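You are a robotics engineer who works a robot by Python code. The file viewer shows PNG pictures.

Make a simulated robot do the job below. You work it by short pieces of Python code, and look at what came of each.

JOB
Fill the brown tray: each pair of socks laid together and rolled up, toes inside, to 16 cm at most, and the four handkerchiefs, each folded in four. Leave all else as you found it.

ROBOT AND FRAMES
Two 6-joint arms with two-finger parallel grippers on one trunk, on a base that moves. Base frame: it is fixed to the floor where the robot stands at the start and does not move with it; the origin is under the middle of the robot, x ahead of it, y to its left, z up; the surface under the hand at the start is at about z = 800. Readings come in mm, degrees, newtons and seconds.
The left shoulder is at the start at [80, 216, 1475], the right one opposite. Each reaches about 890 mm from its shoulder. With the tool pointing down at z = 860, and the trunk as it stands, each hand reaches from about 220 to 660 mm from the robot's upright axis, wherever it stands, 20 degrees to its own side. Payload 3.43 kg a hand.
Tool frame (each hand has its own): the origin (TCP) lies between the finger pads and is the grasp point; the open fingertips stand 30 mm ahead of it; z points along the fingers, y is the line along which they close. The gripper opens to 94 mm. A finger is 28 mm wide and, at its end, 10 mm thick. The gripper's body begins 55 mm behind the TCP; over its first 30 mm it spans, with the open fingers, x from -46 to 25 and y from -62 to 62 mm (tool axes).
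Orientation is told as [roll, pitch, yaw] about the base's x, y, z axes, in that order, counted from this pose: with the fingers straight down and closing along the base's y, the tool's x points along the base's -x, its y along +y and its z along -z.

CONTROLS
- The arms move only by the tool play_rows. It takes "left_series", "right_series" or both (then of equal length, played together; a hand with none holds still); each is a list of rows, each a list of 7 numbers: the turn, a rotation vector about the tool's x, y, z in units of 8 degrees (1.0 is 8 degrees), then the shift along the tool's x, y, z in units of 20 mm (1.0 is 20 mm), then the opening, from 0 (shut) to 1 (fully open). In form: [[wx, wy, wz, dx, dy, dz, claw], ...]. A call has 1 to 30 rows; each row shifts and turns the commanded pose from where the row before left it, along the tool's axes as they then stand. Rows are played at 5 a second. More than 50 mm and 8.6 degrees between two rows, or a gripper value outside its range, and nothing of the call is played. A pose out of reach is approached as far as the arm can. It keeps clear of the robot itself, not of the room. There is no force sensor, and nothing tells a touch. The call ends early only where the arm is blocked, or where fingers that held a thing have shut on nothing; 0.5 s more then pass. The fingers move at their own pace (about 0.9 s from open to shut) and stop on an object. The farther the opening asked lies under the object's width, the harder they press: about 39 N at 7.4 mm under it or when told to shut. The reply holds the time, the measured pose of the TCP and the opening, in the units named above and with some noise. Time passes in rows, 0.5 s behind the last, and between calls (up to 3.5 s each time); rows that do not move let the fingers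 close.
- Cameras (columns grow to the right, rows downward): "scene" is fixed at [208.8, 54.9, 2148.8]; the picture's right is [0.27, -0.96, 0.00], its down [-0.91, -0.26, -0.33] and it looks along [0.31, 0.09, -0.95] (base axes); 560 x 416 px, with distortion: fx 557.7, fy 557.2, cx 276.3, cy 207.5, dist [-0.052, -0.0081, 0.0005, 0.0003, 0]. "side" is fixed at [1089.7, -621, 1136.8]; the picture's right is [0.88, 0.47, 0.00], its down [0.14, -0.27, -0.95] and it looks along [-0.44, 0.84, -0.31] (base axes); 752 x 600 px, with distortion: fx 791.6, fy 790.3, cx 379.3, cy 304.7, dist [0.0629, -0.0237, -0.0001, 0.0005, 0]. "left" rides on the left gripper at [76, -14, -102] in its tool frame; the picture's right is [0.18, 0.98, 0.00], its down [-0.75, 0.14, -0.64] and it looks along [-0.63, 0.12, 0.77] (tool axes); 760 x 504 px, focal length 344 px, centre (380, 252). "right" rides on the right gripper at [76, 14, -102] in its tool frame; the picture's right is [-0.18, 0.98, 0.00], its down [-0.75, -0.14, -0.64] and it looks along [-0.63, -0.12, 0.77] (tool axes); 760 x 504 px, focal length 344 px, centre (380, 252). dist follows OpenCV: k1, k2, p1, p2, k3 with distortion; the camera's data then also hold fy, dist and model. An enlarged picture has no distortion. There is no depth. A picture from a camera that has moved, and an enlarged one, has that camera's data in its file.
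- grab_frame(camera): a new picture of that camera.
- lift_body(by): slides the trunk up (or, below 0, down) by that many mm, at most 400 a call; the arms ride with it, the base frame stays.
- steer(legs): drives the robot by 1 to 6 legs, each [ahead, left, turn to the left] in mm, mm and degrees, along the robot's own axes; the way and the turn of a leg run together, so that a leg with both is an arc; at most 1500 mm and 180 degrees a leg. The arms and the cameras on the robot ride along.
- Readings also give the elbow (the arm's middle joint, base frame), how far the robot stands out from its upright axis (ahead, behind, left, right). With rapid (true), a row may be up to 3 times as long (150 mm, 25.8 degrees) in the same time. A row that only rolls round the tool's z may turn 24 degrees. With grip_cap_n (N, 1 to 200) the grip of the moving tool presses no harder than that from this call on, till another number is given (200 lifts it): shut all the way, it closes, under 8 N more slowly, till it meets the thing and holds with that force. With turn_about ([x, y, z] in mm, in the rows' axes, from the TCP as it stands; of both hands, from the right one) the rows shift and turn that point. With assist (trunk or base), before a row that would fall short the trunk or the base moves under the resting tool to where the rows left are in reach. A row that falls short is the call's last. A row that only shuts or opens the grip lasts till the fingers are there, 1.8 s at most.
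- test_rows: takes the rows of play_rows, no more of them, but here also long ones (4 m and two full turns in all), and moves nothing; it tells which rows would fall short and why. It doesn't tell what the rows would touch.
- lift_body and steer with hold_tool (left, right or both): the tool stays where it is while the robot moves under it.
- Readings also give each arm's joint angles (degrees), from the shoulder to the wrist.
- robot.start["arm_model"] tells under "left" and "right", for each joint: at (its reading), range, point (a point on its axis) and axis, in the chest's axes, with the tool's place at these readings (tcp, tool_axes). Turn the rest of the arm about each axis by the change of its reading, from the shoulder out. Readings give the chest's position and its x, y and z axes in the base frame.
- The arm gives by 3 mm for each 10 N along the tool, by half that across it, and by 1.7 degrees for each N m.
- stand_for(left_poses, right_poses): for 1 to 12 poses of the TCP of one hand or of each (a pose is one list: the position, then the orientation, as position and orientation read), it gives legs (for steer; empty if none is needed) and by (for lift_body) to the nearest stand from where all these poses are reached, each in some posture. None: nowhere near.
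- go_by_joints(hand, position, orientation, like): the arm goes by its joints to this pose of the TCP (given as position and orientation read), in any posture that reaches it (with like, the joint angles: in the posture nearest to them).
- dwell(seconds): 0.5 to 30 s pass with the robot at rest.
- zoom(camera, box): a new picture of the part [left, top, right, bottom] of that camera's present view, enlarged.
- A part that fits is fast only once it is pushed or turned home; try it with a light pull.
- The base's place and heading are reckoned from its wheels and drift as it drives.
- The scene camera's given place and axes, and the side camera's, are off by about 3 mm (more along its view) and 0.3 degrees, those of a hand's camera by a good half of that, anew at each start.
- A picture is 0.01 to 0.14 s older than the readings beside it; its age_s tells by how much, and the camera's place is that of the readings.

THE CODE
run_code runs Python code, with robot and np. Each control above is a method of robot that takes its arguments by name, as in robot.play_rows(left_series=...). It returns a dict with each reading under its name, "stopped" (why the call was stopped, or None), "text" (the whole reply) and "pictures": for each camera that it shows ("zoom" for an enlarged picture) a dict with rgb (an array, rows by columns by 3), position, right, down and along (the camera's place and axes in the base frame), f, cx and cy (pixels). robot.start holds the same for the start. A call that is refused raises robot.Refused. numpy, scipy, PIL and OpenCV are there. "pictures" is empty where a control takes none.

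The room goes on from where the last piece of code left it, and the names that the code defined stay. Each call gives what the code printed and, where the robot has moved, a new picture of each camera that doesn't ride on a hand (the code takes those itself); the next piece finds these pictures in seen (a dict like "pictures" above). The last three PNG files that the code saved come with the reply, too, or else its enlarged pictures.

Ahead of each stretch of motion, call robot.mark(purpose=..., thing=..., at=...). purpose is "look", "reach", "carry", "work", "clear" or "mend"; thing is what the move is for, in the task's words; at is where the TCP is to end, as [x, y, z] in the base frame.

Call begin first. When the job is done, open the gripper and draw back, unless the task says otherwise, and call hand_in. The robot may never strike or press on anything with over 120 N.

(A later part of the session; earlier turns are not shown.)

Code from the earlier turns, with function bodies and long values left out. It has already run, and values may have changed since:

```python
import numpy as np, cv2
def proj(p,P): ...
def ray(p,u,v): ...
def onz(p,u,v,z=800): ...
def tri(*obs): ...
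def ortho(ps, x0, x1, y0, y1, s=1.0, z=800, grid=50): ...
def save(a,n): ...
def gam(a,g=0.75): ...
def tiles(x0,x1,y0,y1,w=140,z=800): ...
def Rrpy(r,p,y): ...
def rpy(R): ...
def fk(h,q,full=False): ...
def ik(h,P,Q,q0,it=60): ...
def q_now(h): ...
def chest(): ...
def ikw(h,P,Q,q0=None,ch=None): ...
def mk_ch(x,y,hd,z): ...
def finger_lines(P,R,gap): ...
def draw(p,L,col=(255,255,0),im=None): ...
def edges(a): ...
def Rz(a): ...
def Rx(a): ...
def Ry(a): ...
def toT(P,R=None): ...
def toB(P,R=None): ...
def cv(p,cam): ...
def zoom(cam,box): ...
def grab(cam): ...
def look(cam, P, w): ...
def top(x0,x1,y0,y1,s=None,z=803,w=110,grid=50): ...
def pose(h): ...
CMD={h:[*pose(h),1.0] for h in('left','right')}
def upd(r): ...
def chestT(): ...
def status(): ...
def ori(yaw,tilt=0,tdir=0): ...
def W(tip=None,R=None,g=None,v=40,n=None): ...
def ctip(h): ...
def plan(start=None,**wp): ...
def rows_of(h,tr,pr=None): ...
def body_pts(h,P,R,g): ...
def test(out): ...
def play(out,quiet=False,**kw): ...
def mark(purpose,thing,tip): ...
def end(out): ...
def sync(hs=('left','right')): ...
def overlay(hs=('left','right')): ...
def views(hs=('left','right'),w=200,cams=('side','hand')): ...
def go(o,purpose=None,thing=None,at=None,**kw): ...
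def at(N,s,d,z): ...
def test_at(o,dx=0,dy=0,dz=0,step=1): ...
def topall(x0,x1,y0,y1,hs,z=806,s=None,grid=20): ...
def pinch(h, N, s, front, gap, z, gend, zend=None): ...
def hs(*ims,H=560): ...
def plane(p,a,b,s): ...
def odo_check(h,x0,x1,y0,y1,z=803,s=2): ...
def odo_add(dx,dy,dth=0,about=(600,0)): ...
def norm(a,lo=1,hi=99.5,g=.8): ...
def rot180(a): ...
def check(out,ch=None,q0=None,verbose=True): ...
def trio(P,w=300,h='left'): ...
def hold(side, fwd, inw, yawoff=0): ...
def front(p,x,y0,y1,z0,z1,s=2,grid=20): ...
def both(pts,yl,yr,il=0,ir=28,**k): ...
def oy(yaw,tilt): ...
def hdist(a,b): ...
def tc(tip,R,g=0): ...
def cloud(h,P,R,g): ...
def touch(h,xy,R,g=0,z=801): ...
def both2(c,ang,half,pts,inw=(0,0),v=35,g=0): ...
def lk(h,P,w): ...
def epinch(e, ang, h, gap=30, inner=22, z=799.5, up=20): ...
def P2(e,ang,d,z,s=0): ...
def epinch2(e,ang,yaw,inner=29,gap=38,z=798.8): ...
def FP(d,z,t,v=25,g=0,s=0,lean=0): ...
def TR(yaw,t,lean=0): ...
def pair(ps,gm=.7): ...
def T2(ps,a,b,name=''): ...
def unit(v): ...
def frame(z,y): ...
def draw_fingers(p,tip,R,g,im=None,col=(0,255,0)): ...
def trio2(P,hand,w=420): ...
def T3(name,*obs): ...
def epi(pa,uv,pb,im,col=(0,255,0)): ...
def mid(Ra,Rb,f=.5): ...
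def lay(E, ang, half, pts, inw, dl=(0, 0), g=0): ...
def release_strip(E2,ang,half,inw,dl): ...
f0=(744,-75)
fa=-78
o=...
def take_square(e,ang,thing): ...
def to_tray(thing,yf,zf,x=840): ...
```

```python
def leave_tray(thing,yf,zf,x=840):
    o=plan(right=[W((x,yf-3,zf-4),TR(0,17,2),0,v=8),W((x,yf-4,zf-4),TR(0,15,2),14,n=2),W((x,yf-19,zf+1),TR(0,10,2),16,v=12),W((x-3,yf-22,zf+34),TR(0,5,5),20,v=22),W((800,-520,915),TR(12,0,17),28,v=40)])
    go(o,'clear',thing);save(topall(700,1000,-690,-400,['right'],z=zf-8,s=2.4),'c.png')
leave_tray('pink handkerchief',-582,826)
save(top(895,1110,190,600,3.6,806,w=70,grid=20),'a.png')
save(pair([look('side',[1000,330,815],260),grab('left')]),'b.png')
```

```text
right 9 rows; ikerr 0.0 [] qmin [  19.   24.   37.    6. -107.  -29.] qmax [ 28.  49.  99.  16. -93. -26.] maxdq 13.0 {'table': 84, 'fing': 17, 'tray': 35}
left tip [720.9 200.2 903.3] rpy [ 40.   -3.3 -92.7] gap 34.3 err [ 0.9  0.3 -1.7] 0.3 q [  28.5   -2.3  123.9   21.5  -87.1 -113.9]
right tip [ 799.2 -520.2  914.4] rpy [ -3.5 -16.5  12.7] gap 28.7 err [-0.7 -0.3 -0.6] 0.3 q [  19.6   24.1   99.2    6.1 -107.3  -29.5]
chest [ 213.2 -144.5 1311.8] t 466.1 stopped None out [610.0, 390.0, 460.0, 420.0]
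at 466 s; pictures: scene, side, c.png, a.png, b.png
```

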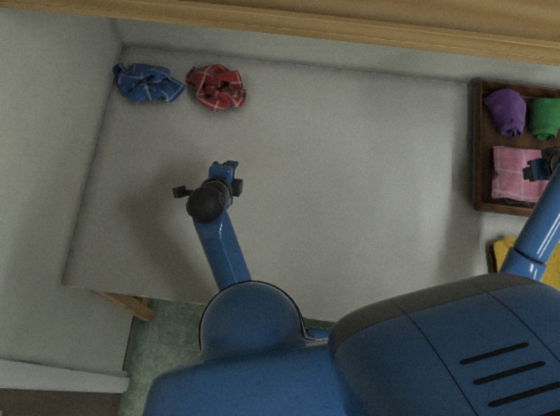

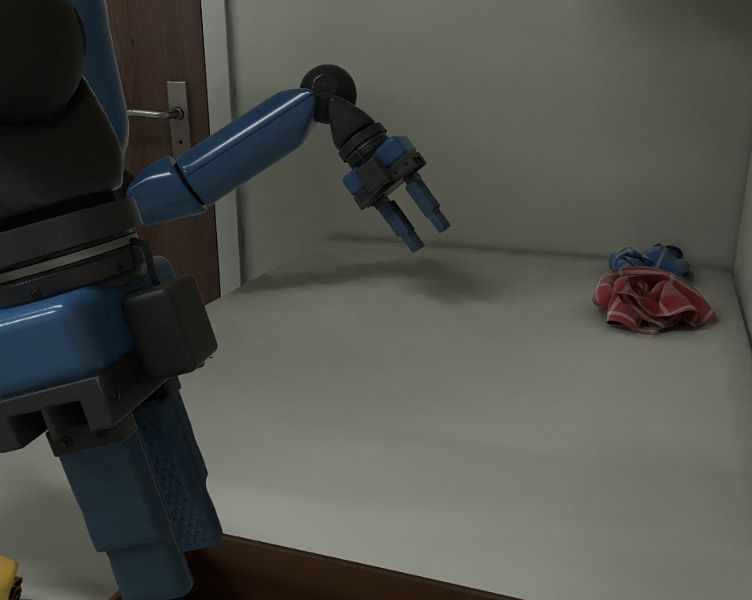

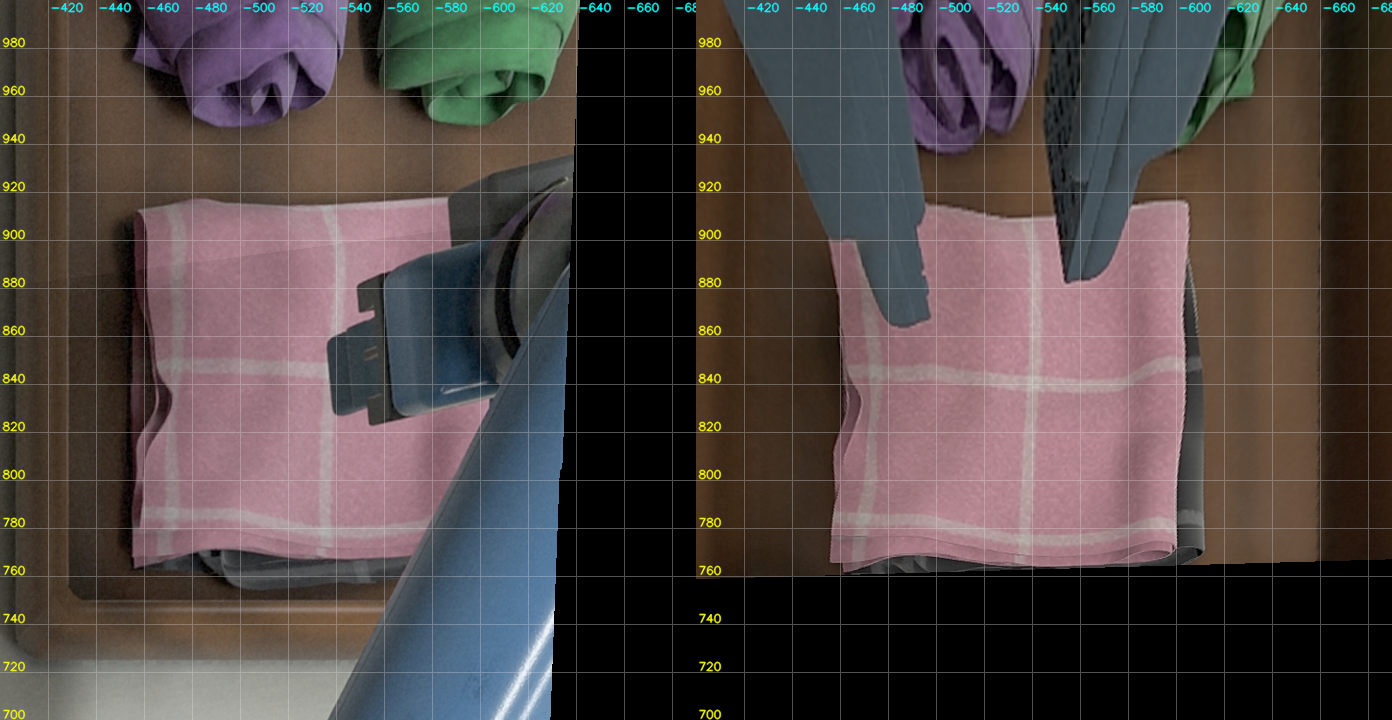

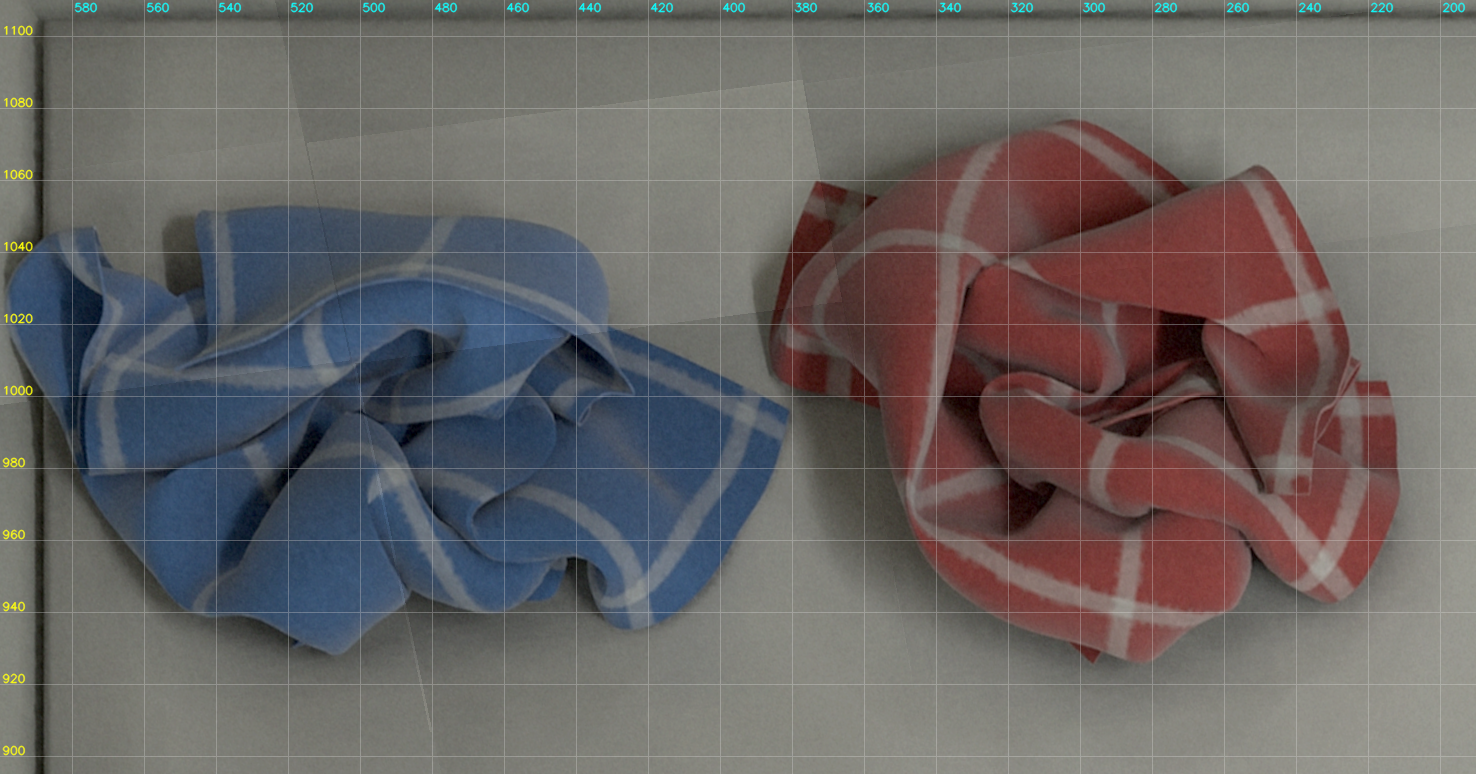

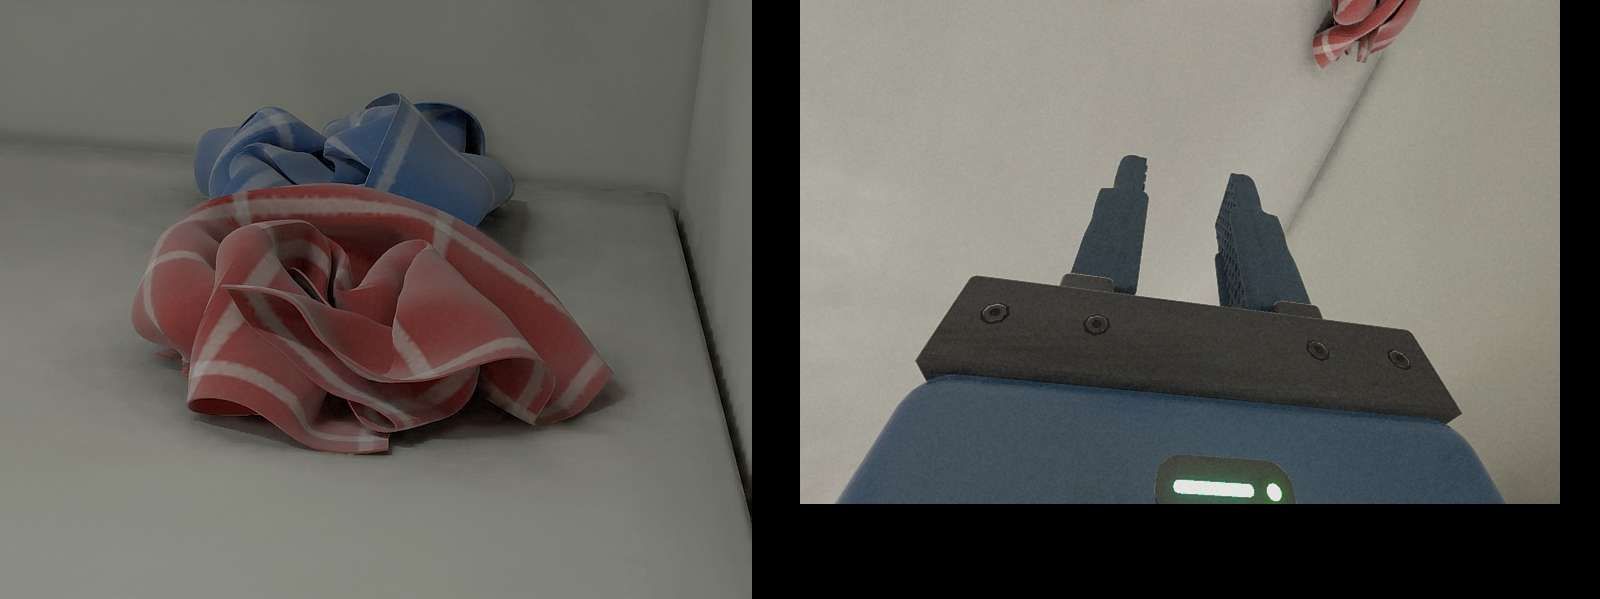

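```python
pR=[look('side',[975,235,830],100),look('scene',[975,235,830],100)]
save(pair(pR),'a.png');p=zoom('left',[480,0,660,119]);pR.append(p);save(gam(p['rgb'],.7),'b.png')
```

```text
at 466 s; pictures: a.png, b.png
```

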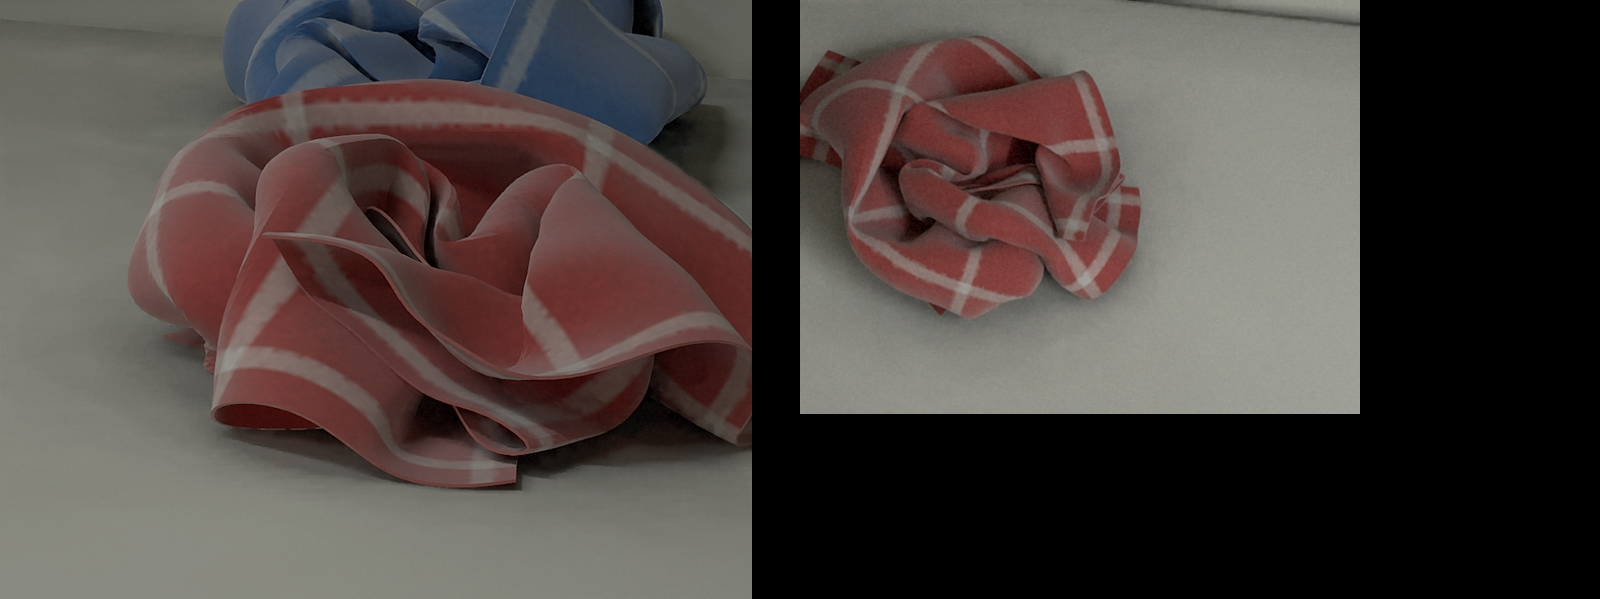

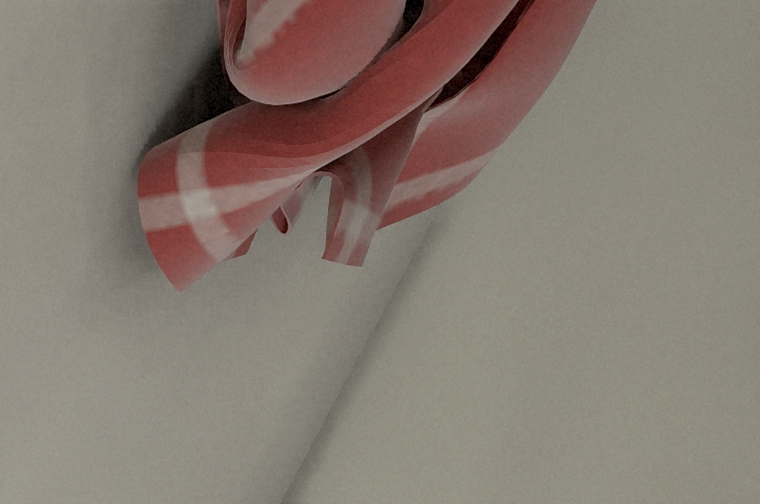

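```python
C=T3('corner',(pR[0],263,234),(pR[1],289,238))
print('in left cam',proj(pR[2],C)[0])
T3('ea 1',(pR[0],372,255),(pR[1],290,205));T3('ea 2',(pR[0],580,370),(pR[1],317,143));T3('eb turn',(pR[0],285,255),(pR[1],262,238))
T3('table corner',(pR[0],516,483),(pR[1],339,188))
im=gam(pR[1]['rgb'],.7).copy();im2=gam(pR[2]['rgb'],.7).copy()
for uv,c in (((263,234),(0,255,0)),((372,255),(255,255,0)),((300,282),(0,255,255)),((440,400),(255,0,255))):
    epi(pR[0],uv,pR[1],im,c);epi(pR[0],uv,pR[2],im2,c)
save(hs(im,im2,H=620),'a.png')
```

```text
corner [951.1 227.5 845.8] [0.8 0.8]
in left cam [314.93 259.08]
ea 1 [972.1 230.7 841.7] [0.7 0.7]
ea 2 [1016.1  225.9  823. ] [0.2 0.2]
eb turn [955.  241.3 837.3] [0.2 0.2]
table corner [1006.3  215.3  800.8] [0.6 0.6]
at 466 s; pictures: a.png
```

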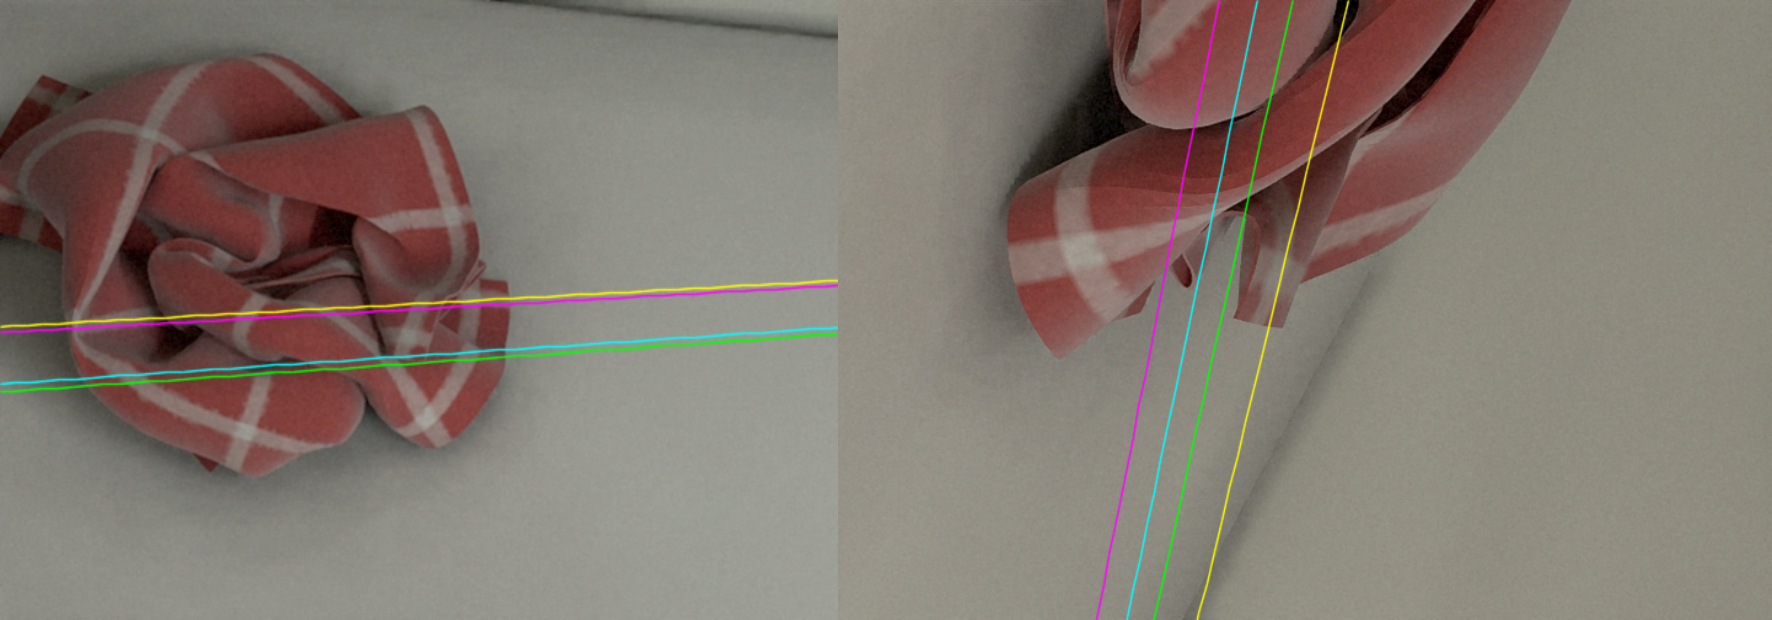

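```python
bis=unit([.75,.5,-.42]);RB=frame(bis,[.12,.42,.9]);dB=RB[:,2];tB=C+15*unit([.74,.53,-.4])-4*RB[:,0]
check({'left':[tc(tB,RB,16)]})
o=plan(left=[W((830,185,905),mid(CMD['left'][1],RB,.6),24,v=35),W(tB-52*dB,RB,17,v=28)],
       right=[W((740,-420,920),ori(12,34,5),30,v=35),W((680,-340,920),ori(5,52,8),34,v=35)])
go(o,'reach','red handkerchief',at=tB)
ps=[look('left',C,100),look('side',C,120)];save(np.hstack([draw_fingers(p,tB,RB,16)[:504] for p in ps]),'a.png');save(gam(grab('left')['rgb'],.7),'b.png')
```

```text
left 1 rows; ikerr 0.0 [] qmin [  5.  24.  63. -49. -35. -17.] qmax [  5.  24.  63. -49. -35. -17.] maxdq 0.0 {'table': 16, 'fing': 22}
left 8 rows; ikerr 0.0 [] qmin [   3.   -3.   79.  -44.  -78. -105.] qmax [ 23.  16. 122.  16. -43. -23.] maxdq 14.0 {'table': 38, 'fing': 43}
right 8 rows; ikerr 0.0 [] qmin [   1.  -21.  107.    7. -106.  -27.] qmax [ 18.  19. 137.  11. -64.  -6.] maxdq 9.0 {'table': 86, 'tray': 62}
 hands apart 314
left tip [926.9 205.3 861.2] rpy [ 63.9 -14.7 -49.6] gap 17.2 err [ 1.2 -1.  -1.5] 0.5 q [  2.7  15.9  78.5 -43.9 -42.2 -23.9]
right tip [ 679.  -340.4  919.1] rpy [  3.9 -51.8   3.3] gap 34.6 err [-0.9 -0.5 -0.9] 0.2 q [  1.2 -21.6 137.    8.6 -64.2  -6.8]
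chest [ 213.6 -145.1 1311.8] t 468.2 stopped None out [720.0, 390.0, 370.0, 380.0]
at 468 s; pictures: scene, side, a.png, b.png
```

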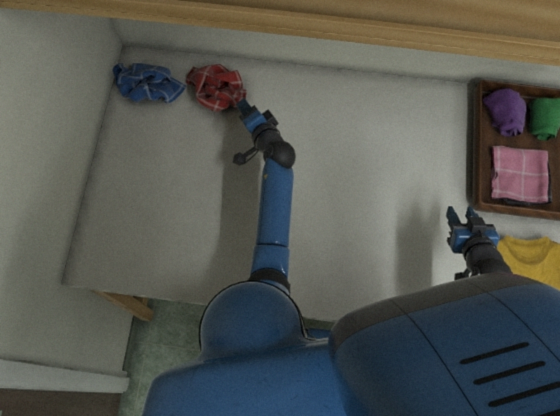

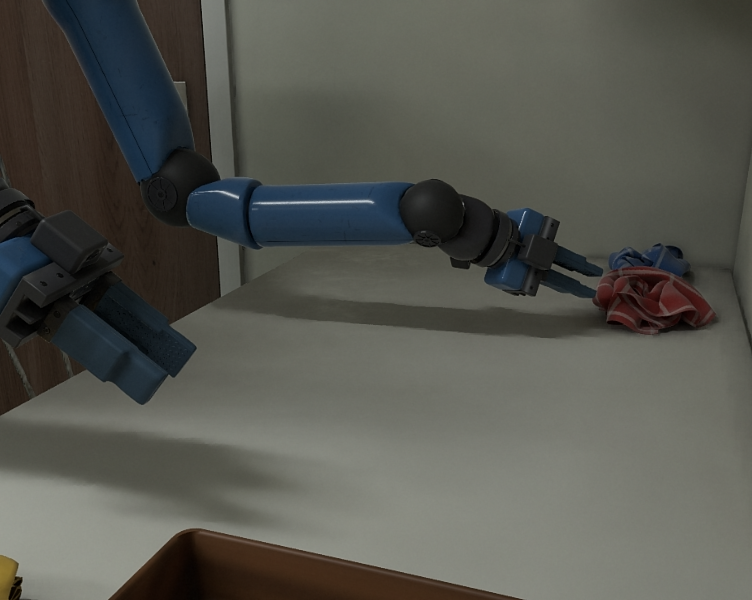

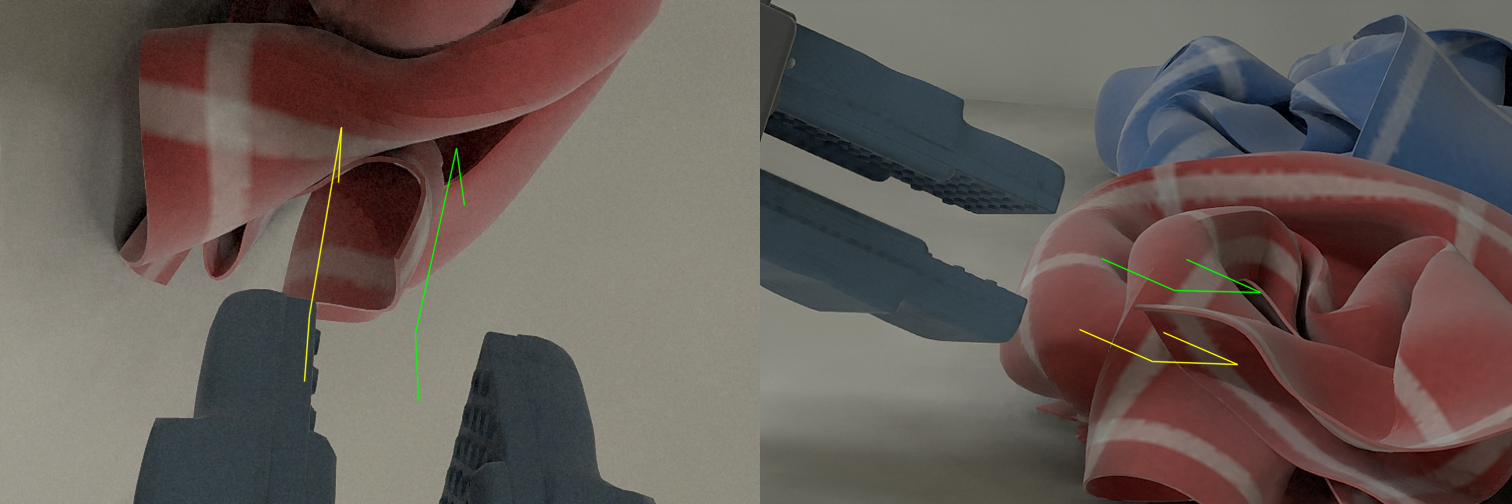

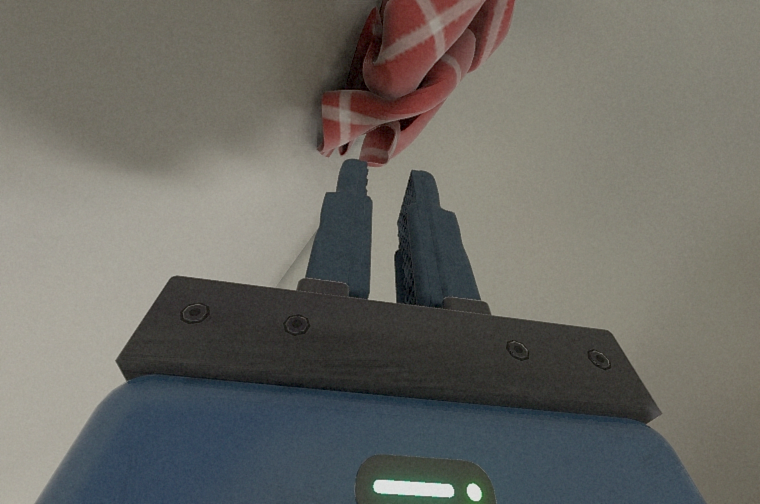

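```python
q=zoom('left',[350,110,430,175]);qs=look('side',C,60)
im=gam(qs['rgb'],.7).copy();imq=gam(q['rgb'],.7).copy()
uv,_=proj(q,C);cv2.circle(imq,tuple(uv.round().astype(int)),5,(0,255,0),1)
save(np.hstack([imq[:504],im[:504]]),'a.png');print(q['rgb'].shape,uv)
```

```text
(504, 760, 3) [337.26 307.44]
at 468 s; pictures: a.png
```

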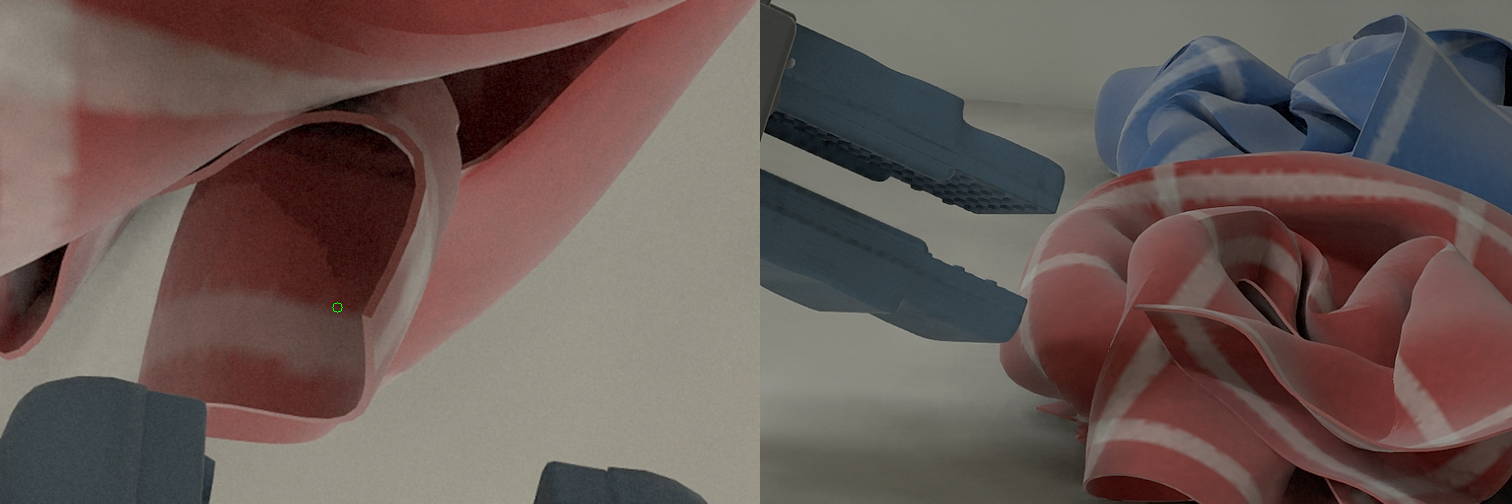

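```python
C2=T3('C',(q,367,318),(qs,378,305),(pR[1],289,238))
tB=C2+17*dB-5*RB[:,0]+1.5*RB[:,1]
o=plan(left=[W(tB-22*dB,RB,15,v=20),W(tB,RB,15,v=10),W(None,None,0,n=2),W(None,None,0,n=2),W(tB+[-25,-15,50],RB,0,v=18)])
go(o,'reach','red handkerchief',at=tB)
P=pose('left')[0]+30*dB;ps=[look('left',P,130),look('side',P,170)];save(pair(ps),'a.png')
```

```text
C [951.3 227.7 846.8] [1.1 1.1 0.2]
left 12 rows; ikerr 0.0 [] qmin [  4.  19.  62. -49. -44. -29.] qmax [  6.  24.  80. -40. -35. -17.] maxdq 7.0 {'table': 17, 'fing': 23}
left tip [943.3 218.2 890. ] rpy [ 63.7 -14.8 -49. ] gap 2.0 err [ 0.9 -0.1 -1.9] 0.4 q [  4.   19.1  79.2 -40.2 -44.7 -28.6]
right tip [ 679.2 -340.6  919.5] rpy [  3.9 -51.8   3.3] gap 34.6 err [-0.8 -0.7 -0.5] 0.2 q [  1.3 -21.4 137.    8.7 -64.4  -6.9]
chest [ 213.2 -145.  1311.8] t 476.6 stopped None out [740.0, 390.0, 380.0, 380.0]
at 477 s; pictures: scene, side, a.png
```

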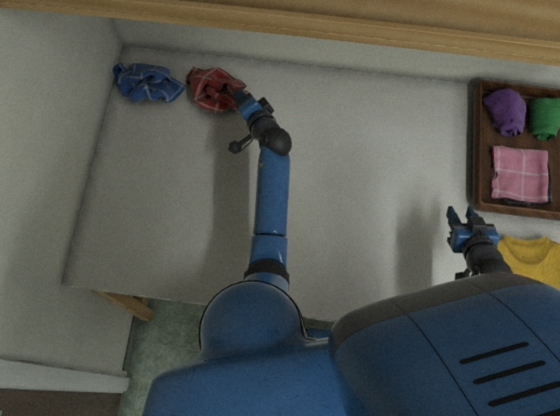

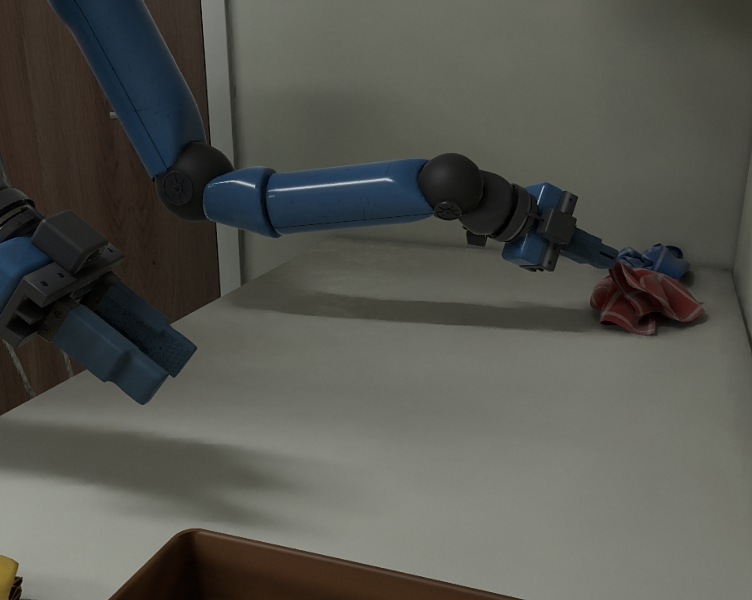

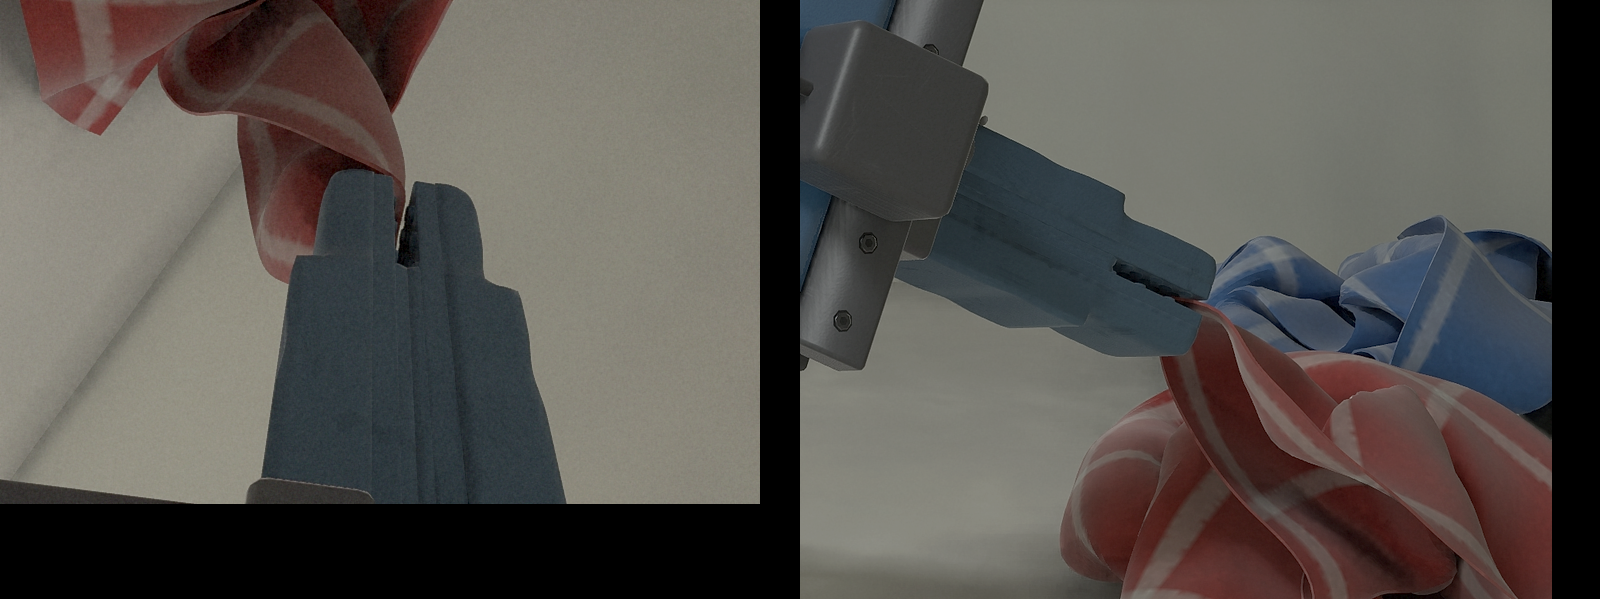

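```python
RHl=ori(-62,56,-5)
o=plan(left=[W((895,120,975),mid(RB,RHl,.4),0,v=32),W((800,-140,1037),RHl,0,v=36)])
go(o,'carry','red handkerchief',at=(800,-140,1210))
r=robot.lift_body(by=173,hold_tool='right');upd(r);sync();status();robot.dwell(seconds=2)
ps=trio2([810,-140,1000],'right');save(hs(gam(ps[2]['rgb'],.7),gam(grab('left')['rgb'],.7),H=504),'b.png')
```

```text
left 13 rows; ikerr 0.0 [] qmin [-31.  11.  87. -34. -83. -48.] qmax [  3.  17. 123. -19. -49. -35.] maxdq 7.0 {'table': 91}
left tip [ 800.5 -139.5 1035.6] rpy [ 51.1 -27.1 -75.1] gap 2.0 err [ 0.5  0.7 -1.4] 0.3 q [-31.3  12.8 122.6 -21.8 -83.  -38.4]
right tip [ 679.5 -340.3  919.4] rpy [  3.9 -51.8   3.3] gap 34.6 err [-0.4 -0.4 -0.6] 0.2 q [  1.3 -21.4 137.    8.7 -64.4  -7. ]
chest [ 213.8 -144.6 1311.8] t 480.1 stopped None out [600.0, 390.0, 370.0, 380.0]
left tip [ 801.1 -140.  1208.8] rpy [ 51.1 -27.1 -75.2] gap 2.0 err [0. 0. 0.] 0.0 q [-31.2  13.2 122.7 -21.7 -83.4 -38.6]
right tip [ 679.7 -340.6  917.9] rpy [  4.  -51.7   3.3] gap 34.6 err [0. 0. 0.] 0.0 q [  1.3 -22.9 106.7  14.5 -33.2 -15.4]
chest [ 213.7 -145.  1482.4] t 483.2 stopped None out [600.0, 390.0, 370.0, 380.0]
at 487 s; pictures: scene, side, a.png, b.png
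```

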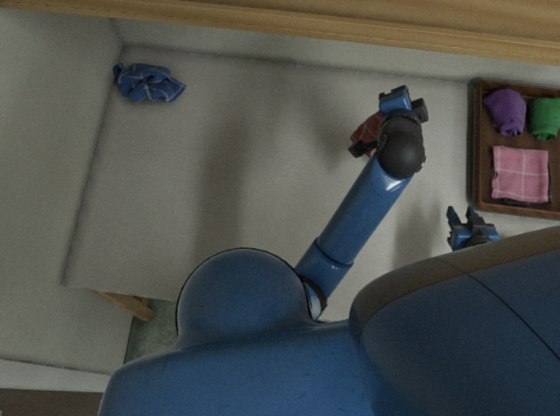

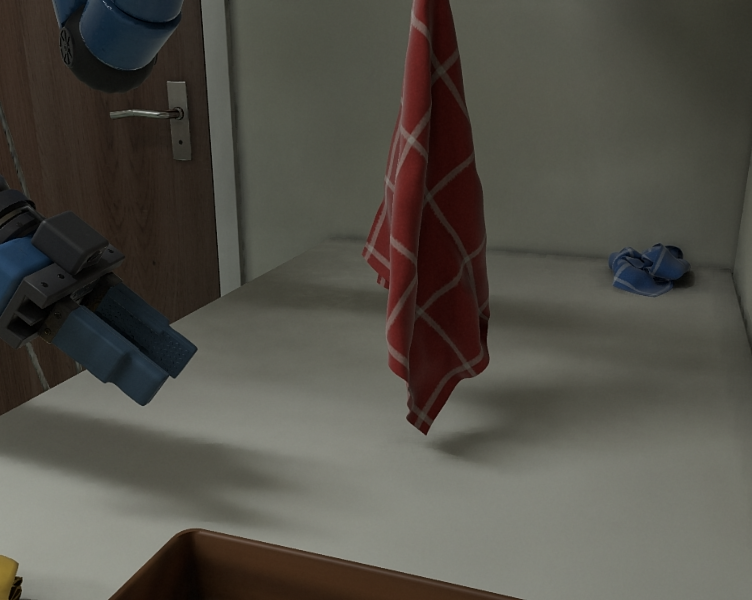

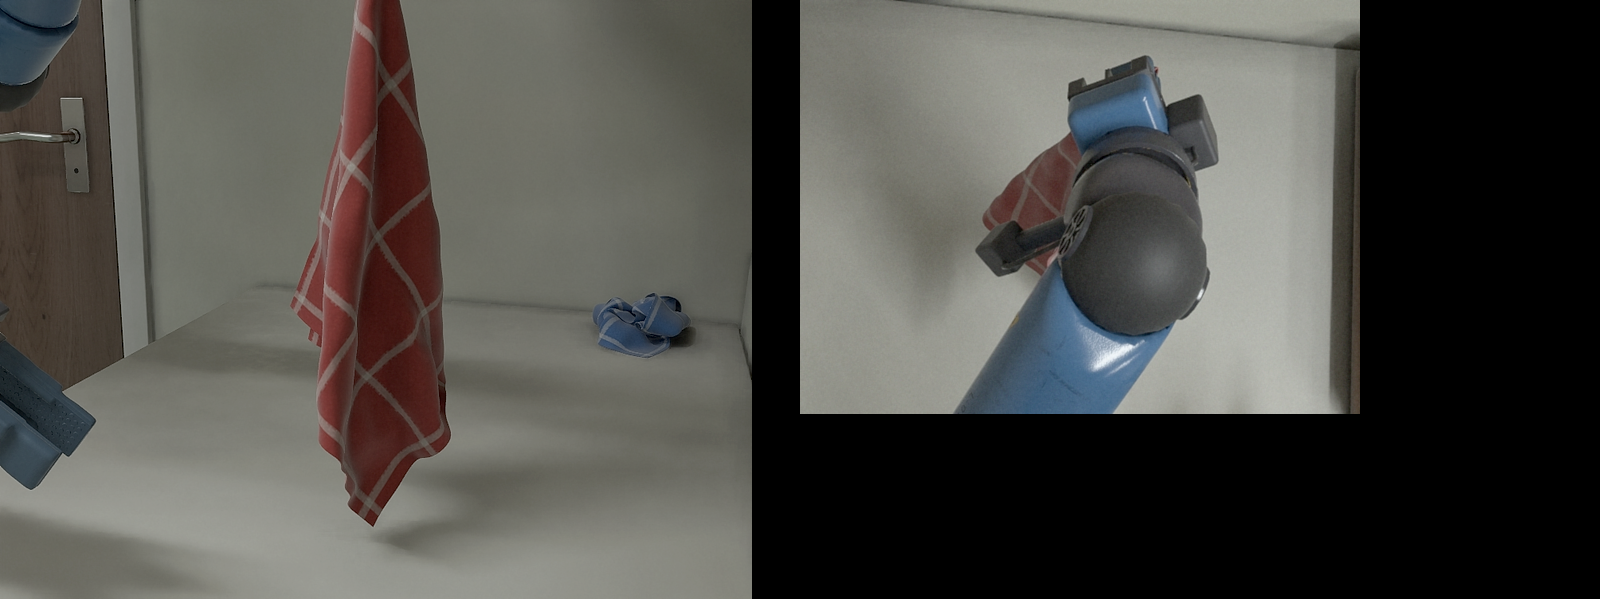

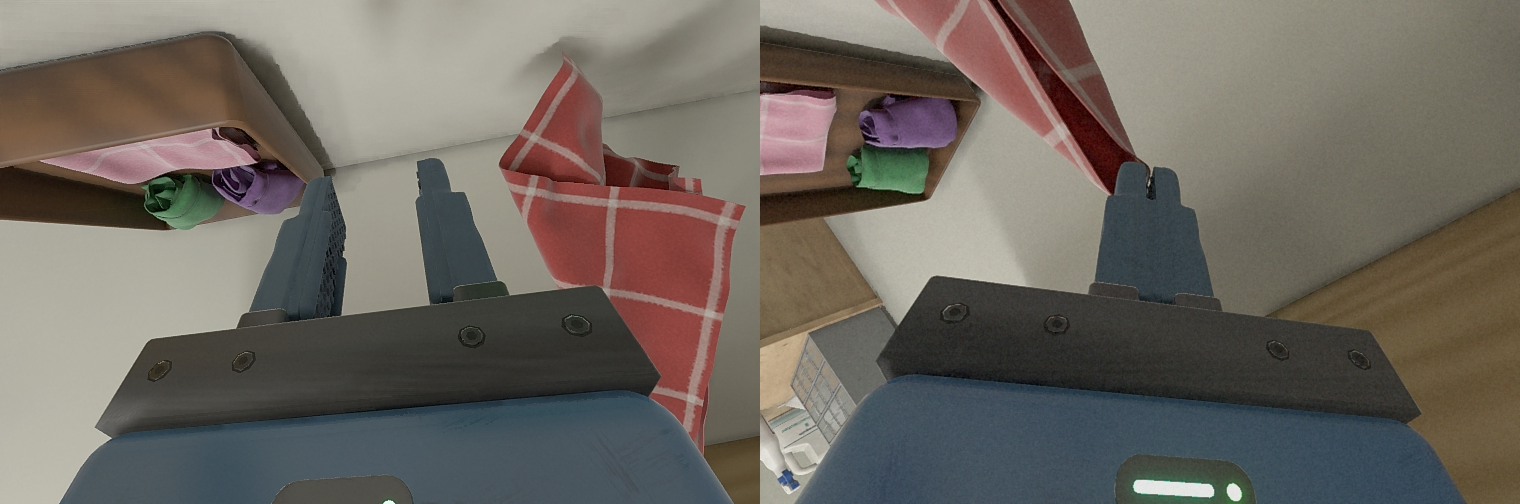

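```python
p1=look('side',[770,-130,960],150);p2=zoom('right',[560,130,760,330]);save(pair([p1,p2]),'a.png')
```

```text
at 488 s; pictures: a.png
```

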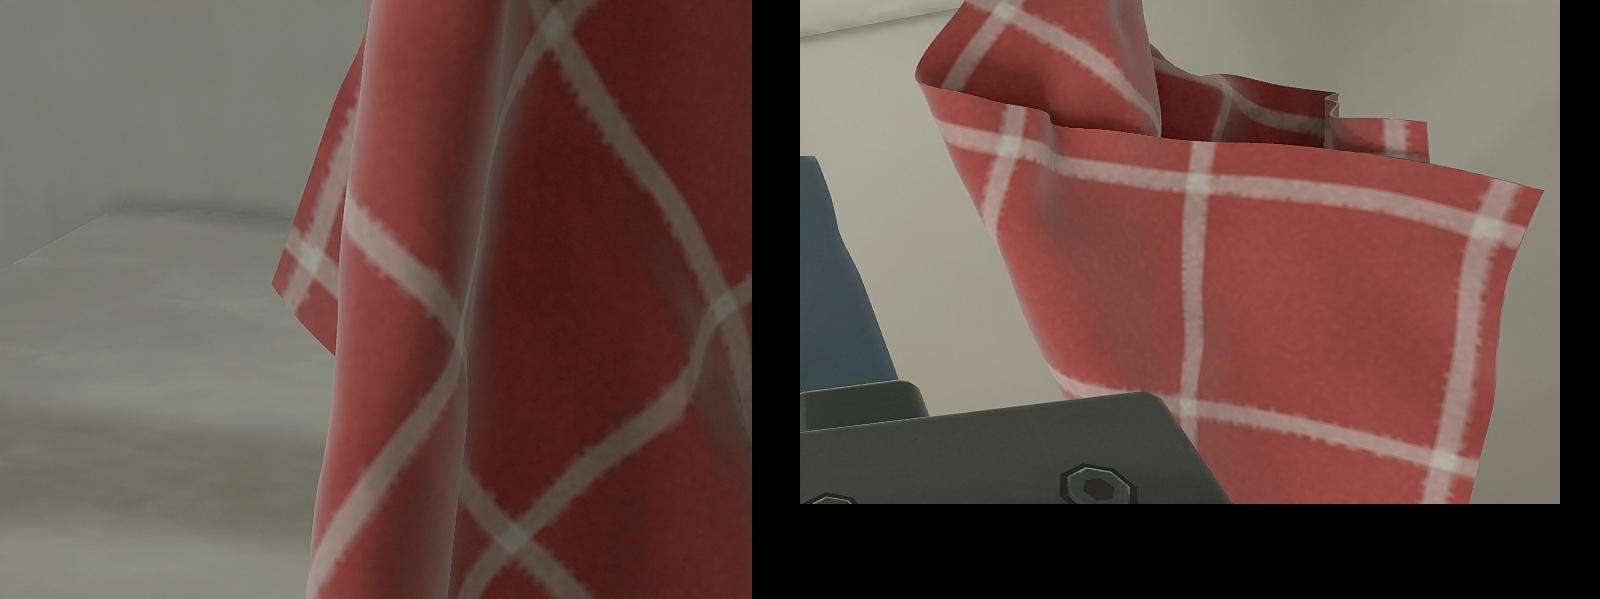

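```python
A=T3('A',(p1,272,284),(p2,744,190));X=T3('cross',(p1,310,263),(p2,684,228));X2=T3('bottom cross 2',(p1,345,205),(p2,213,148));X3=T3('up cross?',(p1,362,90),(p2,645,461))
A2=T3('other',(ps[0],310,345),(p2,627,122))
im=gam(p2['rgb'],.7).copy()
for uv,c in (((335,355),(0,255,0)),((362,40),(255,255,0)),((338,285),(0,255,255))): epi(p1,uv,p2,im,c)
save(im,'a.png')
d=ray(p2,398,184);s=np.linspace(150,400,251);Q=p2['position']+s[:,None]*d;print(Q[np.argsort(abs(np.linalg.norm(Q-X,axis=1)-68.5))[:4]].round())
```

```text
A [ 741.9 -115.2  958.7] [0.6 0.6]
cross [ 752.2 -121.   965.8] [1.1 1.1]
bottom cross 2 [ 788.6 -208.4  958.9] [38.6 38.6]
up cross? [ 763.8 -135.1 1015.4] [12.3 12.3]
other [ 755.3 -128.3  935.3] [2.2 2.2]
[[ 809. -152.  942.]
 [ 761. -185.  942.]
 [ 760. -185.  942.]
 [ 810. -151.  942.]]
at 488 s; pictures: a.png
```

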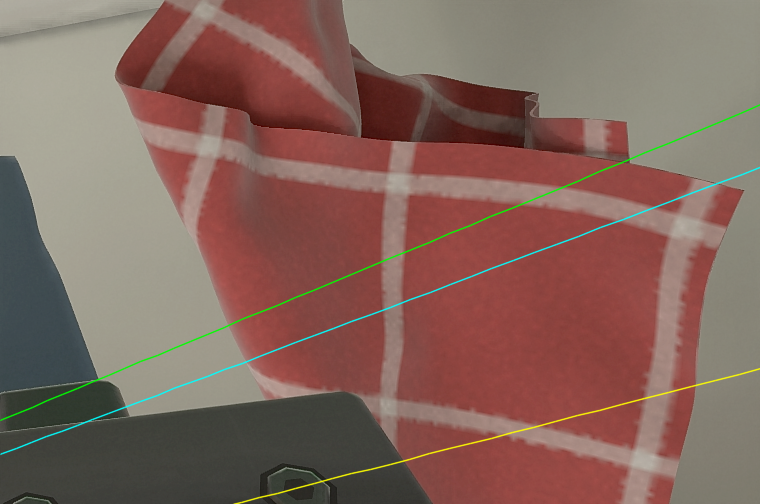

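```python
Eb=T3('bottom',(p1,335,355),(p2,628,162));Es=T3('side',(p1,362,40),(p2,696,385))
eb=unit(Eb-A);es=unit(Es-A);print(eb.round(2),es.round(2),np.degrees(np.arccos(eb@es)),np.degrees(np.arctan2(eb[1],eb[0])),unit(np.cross(eb,es)).round(2))
```

```text
bottom [ 759.3 -125.2  947.4] [0.3 0.3]
side [ 761.5 -115.2 1010. ] [0. 0.]
[ 0.75 -0.44 -0.49] [ 0.36 -0.    0.93] 100.90382704296448 -30.044335805445726 [-0.42 -0.9   0.16]
at 488 s; pictures: none, as the robot has not moved
```

```python
for az,tl in ((-24,64),(-18,68),(-12,68)):
    Rr=ori(az,tl,az);d=Rr[:,2];t=A+21*eb+12*unit(es-eb*(es@eb))
    o=plan(right=[W((670,-200,965),ori(az/2,58,az/2),32),W(t-55*d,Rr,30),W(t,Rr,30,v=20)],left=[W(),W(),W()])
    print(az,tl,t.round(),(Rr.T@(A-t)).round());check(o);print(test_at(o)[:200])
```

```text
-24 64 [ 764. -125.  959.] [ 11.   0. -22.]
right 10 rows; ikerr 0.0 [] qmin [-56. -24.  70. -65. -80.  21.] qmax [-14.  13. 109. -15. -33.  89.] maxdq 27.0 {}
left 10 rows; ikerr 0.0 [] qmin [-31.  13. 123. -22. -83. -39.] qmax [-31.  13. 123. -22. -83. -39.] maxdq 0.0 {'shelf': 45}
 hands apart 11
every row is in reach
-18 68 [ 764. -125.  959.] [  9.   3. -22.]
right 10 rows; ikerr 0.0 [] qmin [-56. -24.  72. -70. -74.  18.] qmax [-13.   9. 110. -12. -33.  90.] maxdq 27.0 {}
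left 10 rows; ikerr 0.0 [] qmin [-31.  13. 123. -22. -83. -39.] qmax [-31.  13. 123. -22. -83. -39.] maxdq 0.0 {'shelf': 45}
 hands apart 17
every row is in reach
-12 68 [ 764. -125.  959.] [  9.   5. -22.]
right 9 rows; ikerr 0.0 [] qmin [-55. -24.  77. -69. -67.  18.] qmax [-13.   6. 110. -13. -33.  86.] maxdq 26.0 {}
left 9 rows; ikerr 0.0 [] qmin [-31.  13. 123. -22. -83. -39.] qmax [-31.  13. 123. -22. -83. -39.] maxdq 0.0 {'shelf': 45}
 hands apart 25
every row is in reach
at 488 s; pictures: scene, side
```

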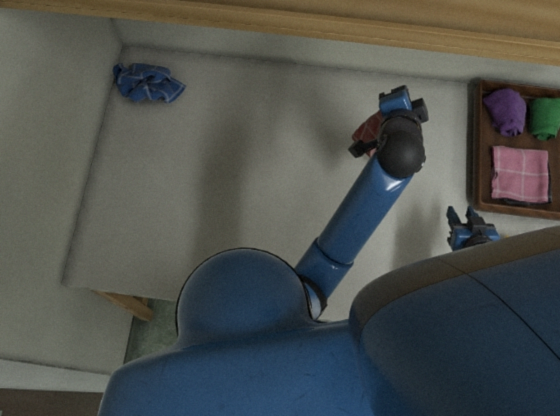

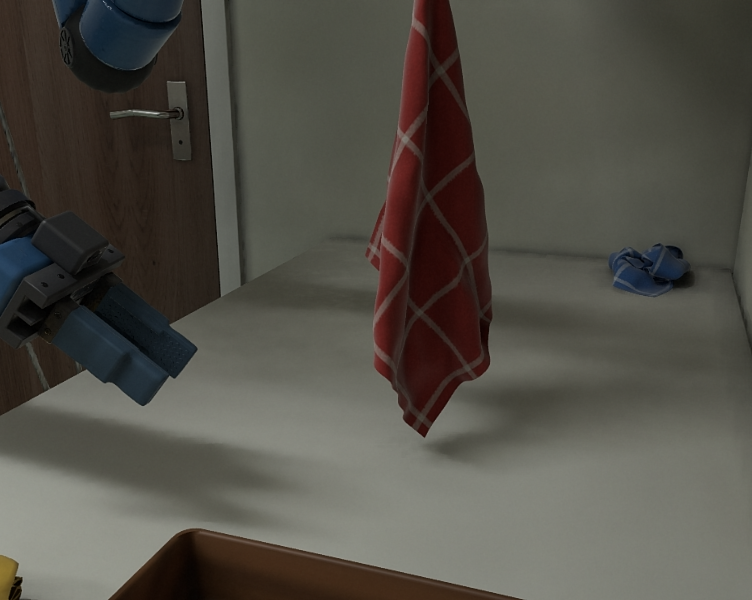

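```python
az,tl=-12,71
Rr=ori(az,tl,az);d=Rr[:,2];t=A+21*eb+12*unit(es-eb*(es@eb))+[0,3,0]
o=plan(right=[W((675,-205,960),ori(-5,60,-5),32,v=32),W(t-58*d,Rr,28,v=26,n=4)])
check({'right':o['right'],'left':[CMD['left']]*len(o['right'])})
go(o,'reach','red handkerchief',at=t)
ims=[]
for i in range(3):
    q1=look('side',A+[10,0,10],130);q2=look('right',A+[10,0,5],120);ims.append((q1,q2))
    if i<2: robot.dwell(seconds=.5)
save(pair(ims[2]),'a.png');save(hs(*[gam(q[1]['rgb'],.7) for q in ims],H=400),'b.png')
```

```text
right 9 rows; ikerr 0.0 [] qmin [-56. -24.  83. -72. -67.  11.] qmax [-10.   1. 109.  -7. -31.  88.] maxdq 24.0 {}
left 9 rows; ikerr 0.0 [] qmin [-31.  13. 123. -22. -83. -39.] qmax [-31.  13. 123. -22. -83. -39.] maxdq 0.0 {'shelf': 45}
 hands apart 26
right 9 rows; ikerr 0.0 [] qmin [-56. -24.  83. -72. -67.  11.] qmax [-10.   1. 109.  -7. -31.  88.] maxdq 24.0 {}
left tip [ 801.  -140.1 1209.3] rpy [ 51.2 -27.1 -75.2] gap 2.0 err [-0.1 -0.2  0.4] 0.1 q [-31.2  13.2 122.8 -21.7 -83.3 -38.7]
right tip [ 710.8 -111.   978.4] rpy [ -0.8 -71.2 -11.7] gap 28.7 err [0.6 0.2 0.8] 0.6 q [-56.4   1.7  82.9 -71.9 -67.9  88. ]
chest [ 213.4 -145.2 1482.2] t 490.0 stopped None out [600.0, 390.0, 370.0, 380.0]
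at 491 s; pictures: scene, side, a.png, b.png
```

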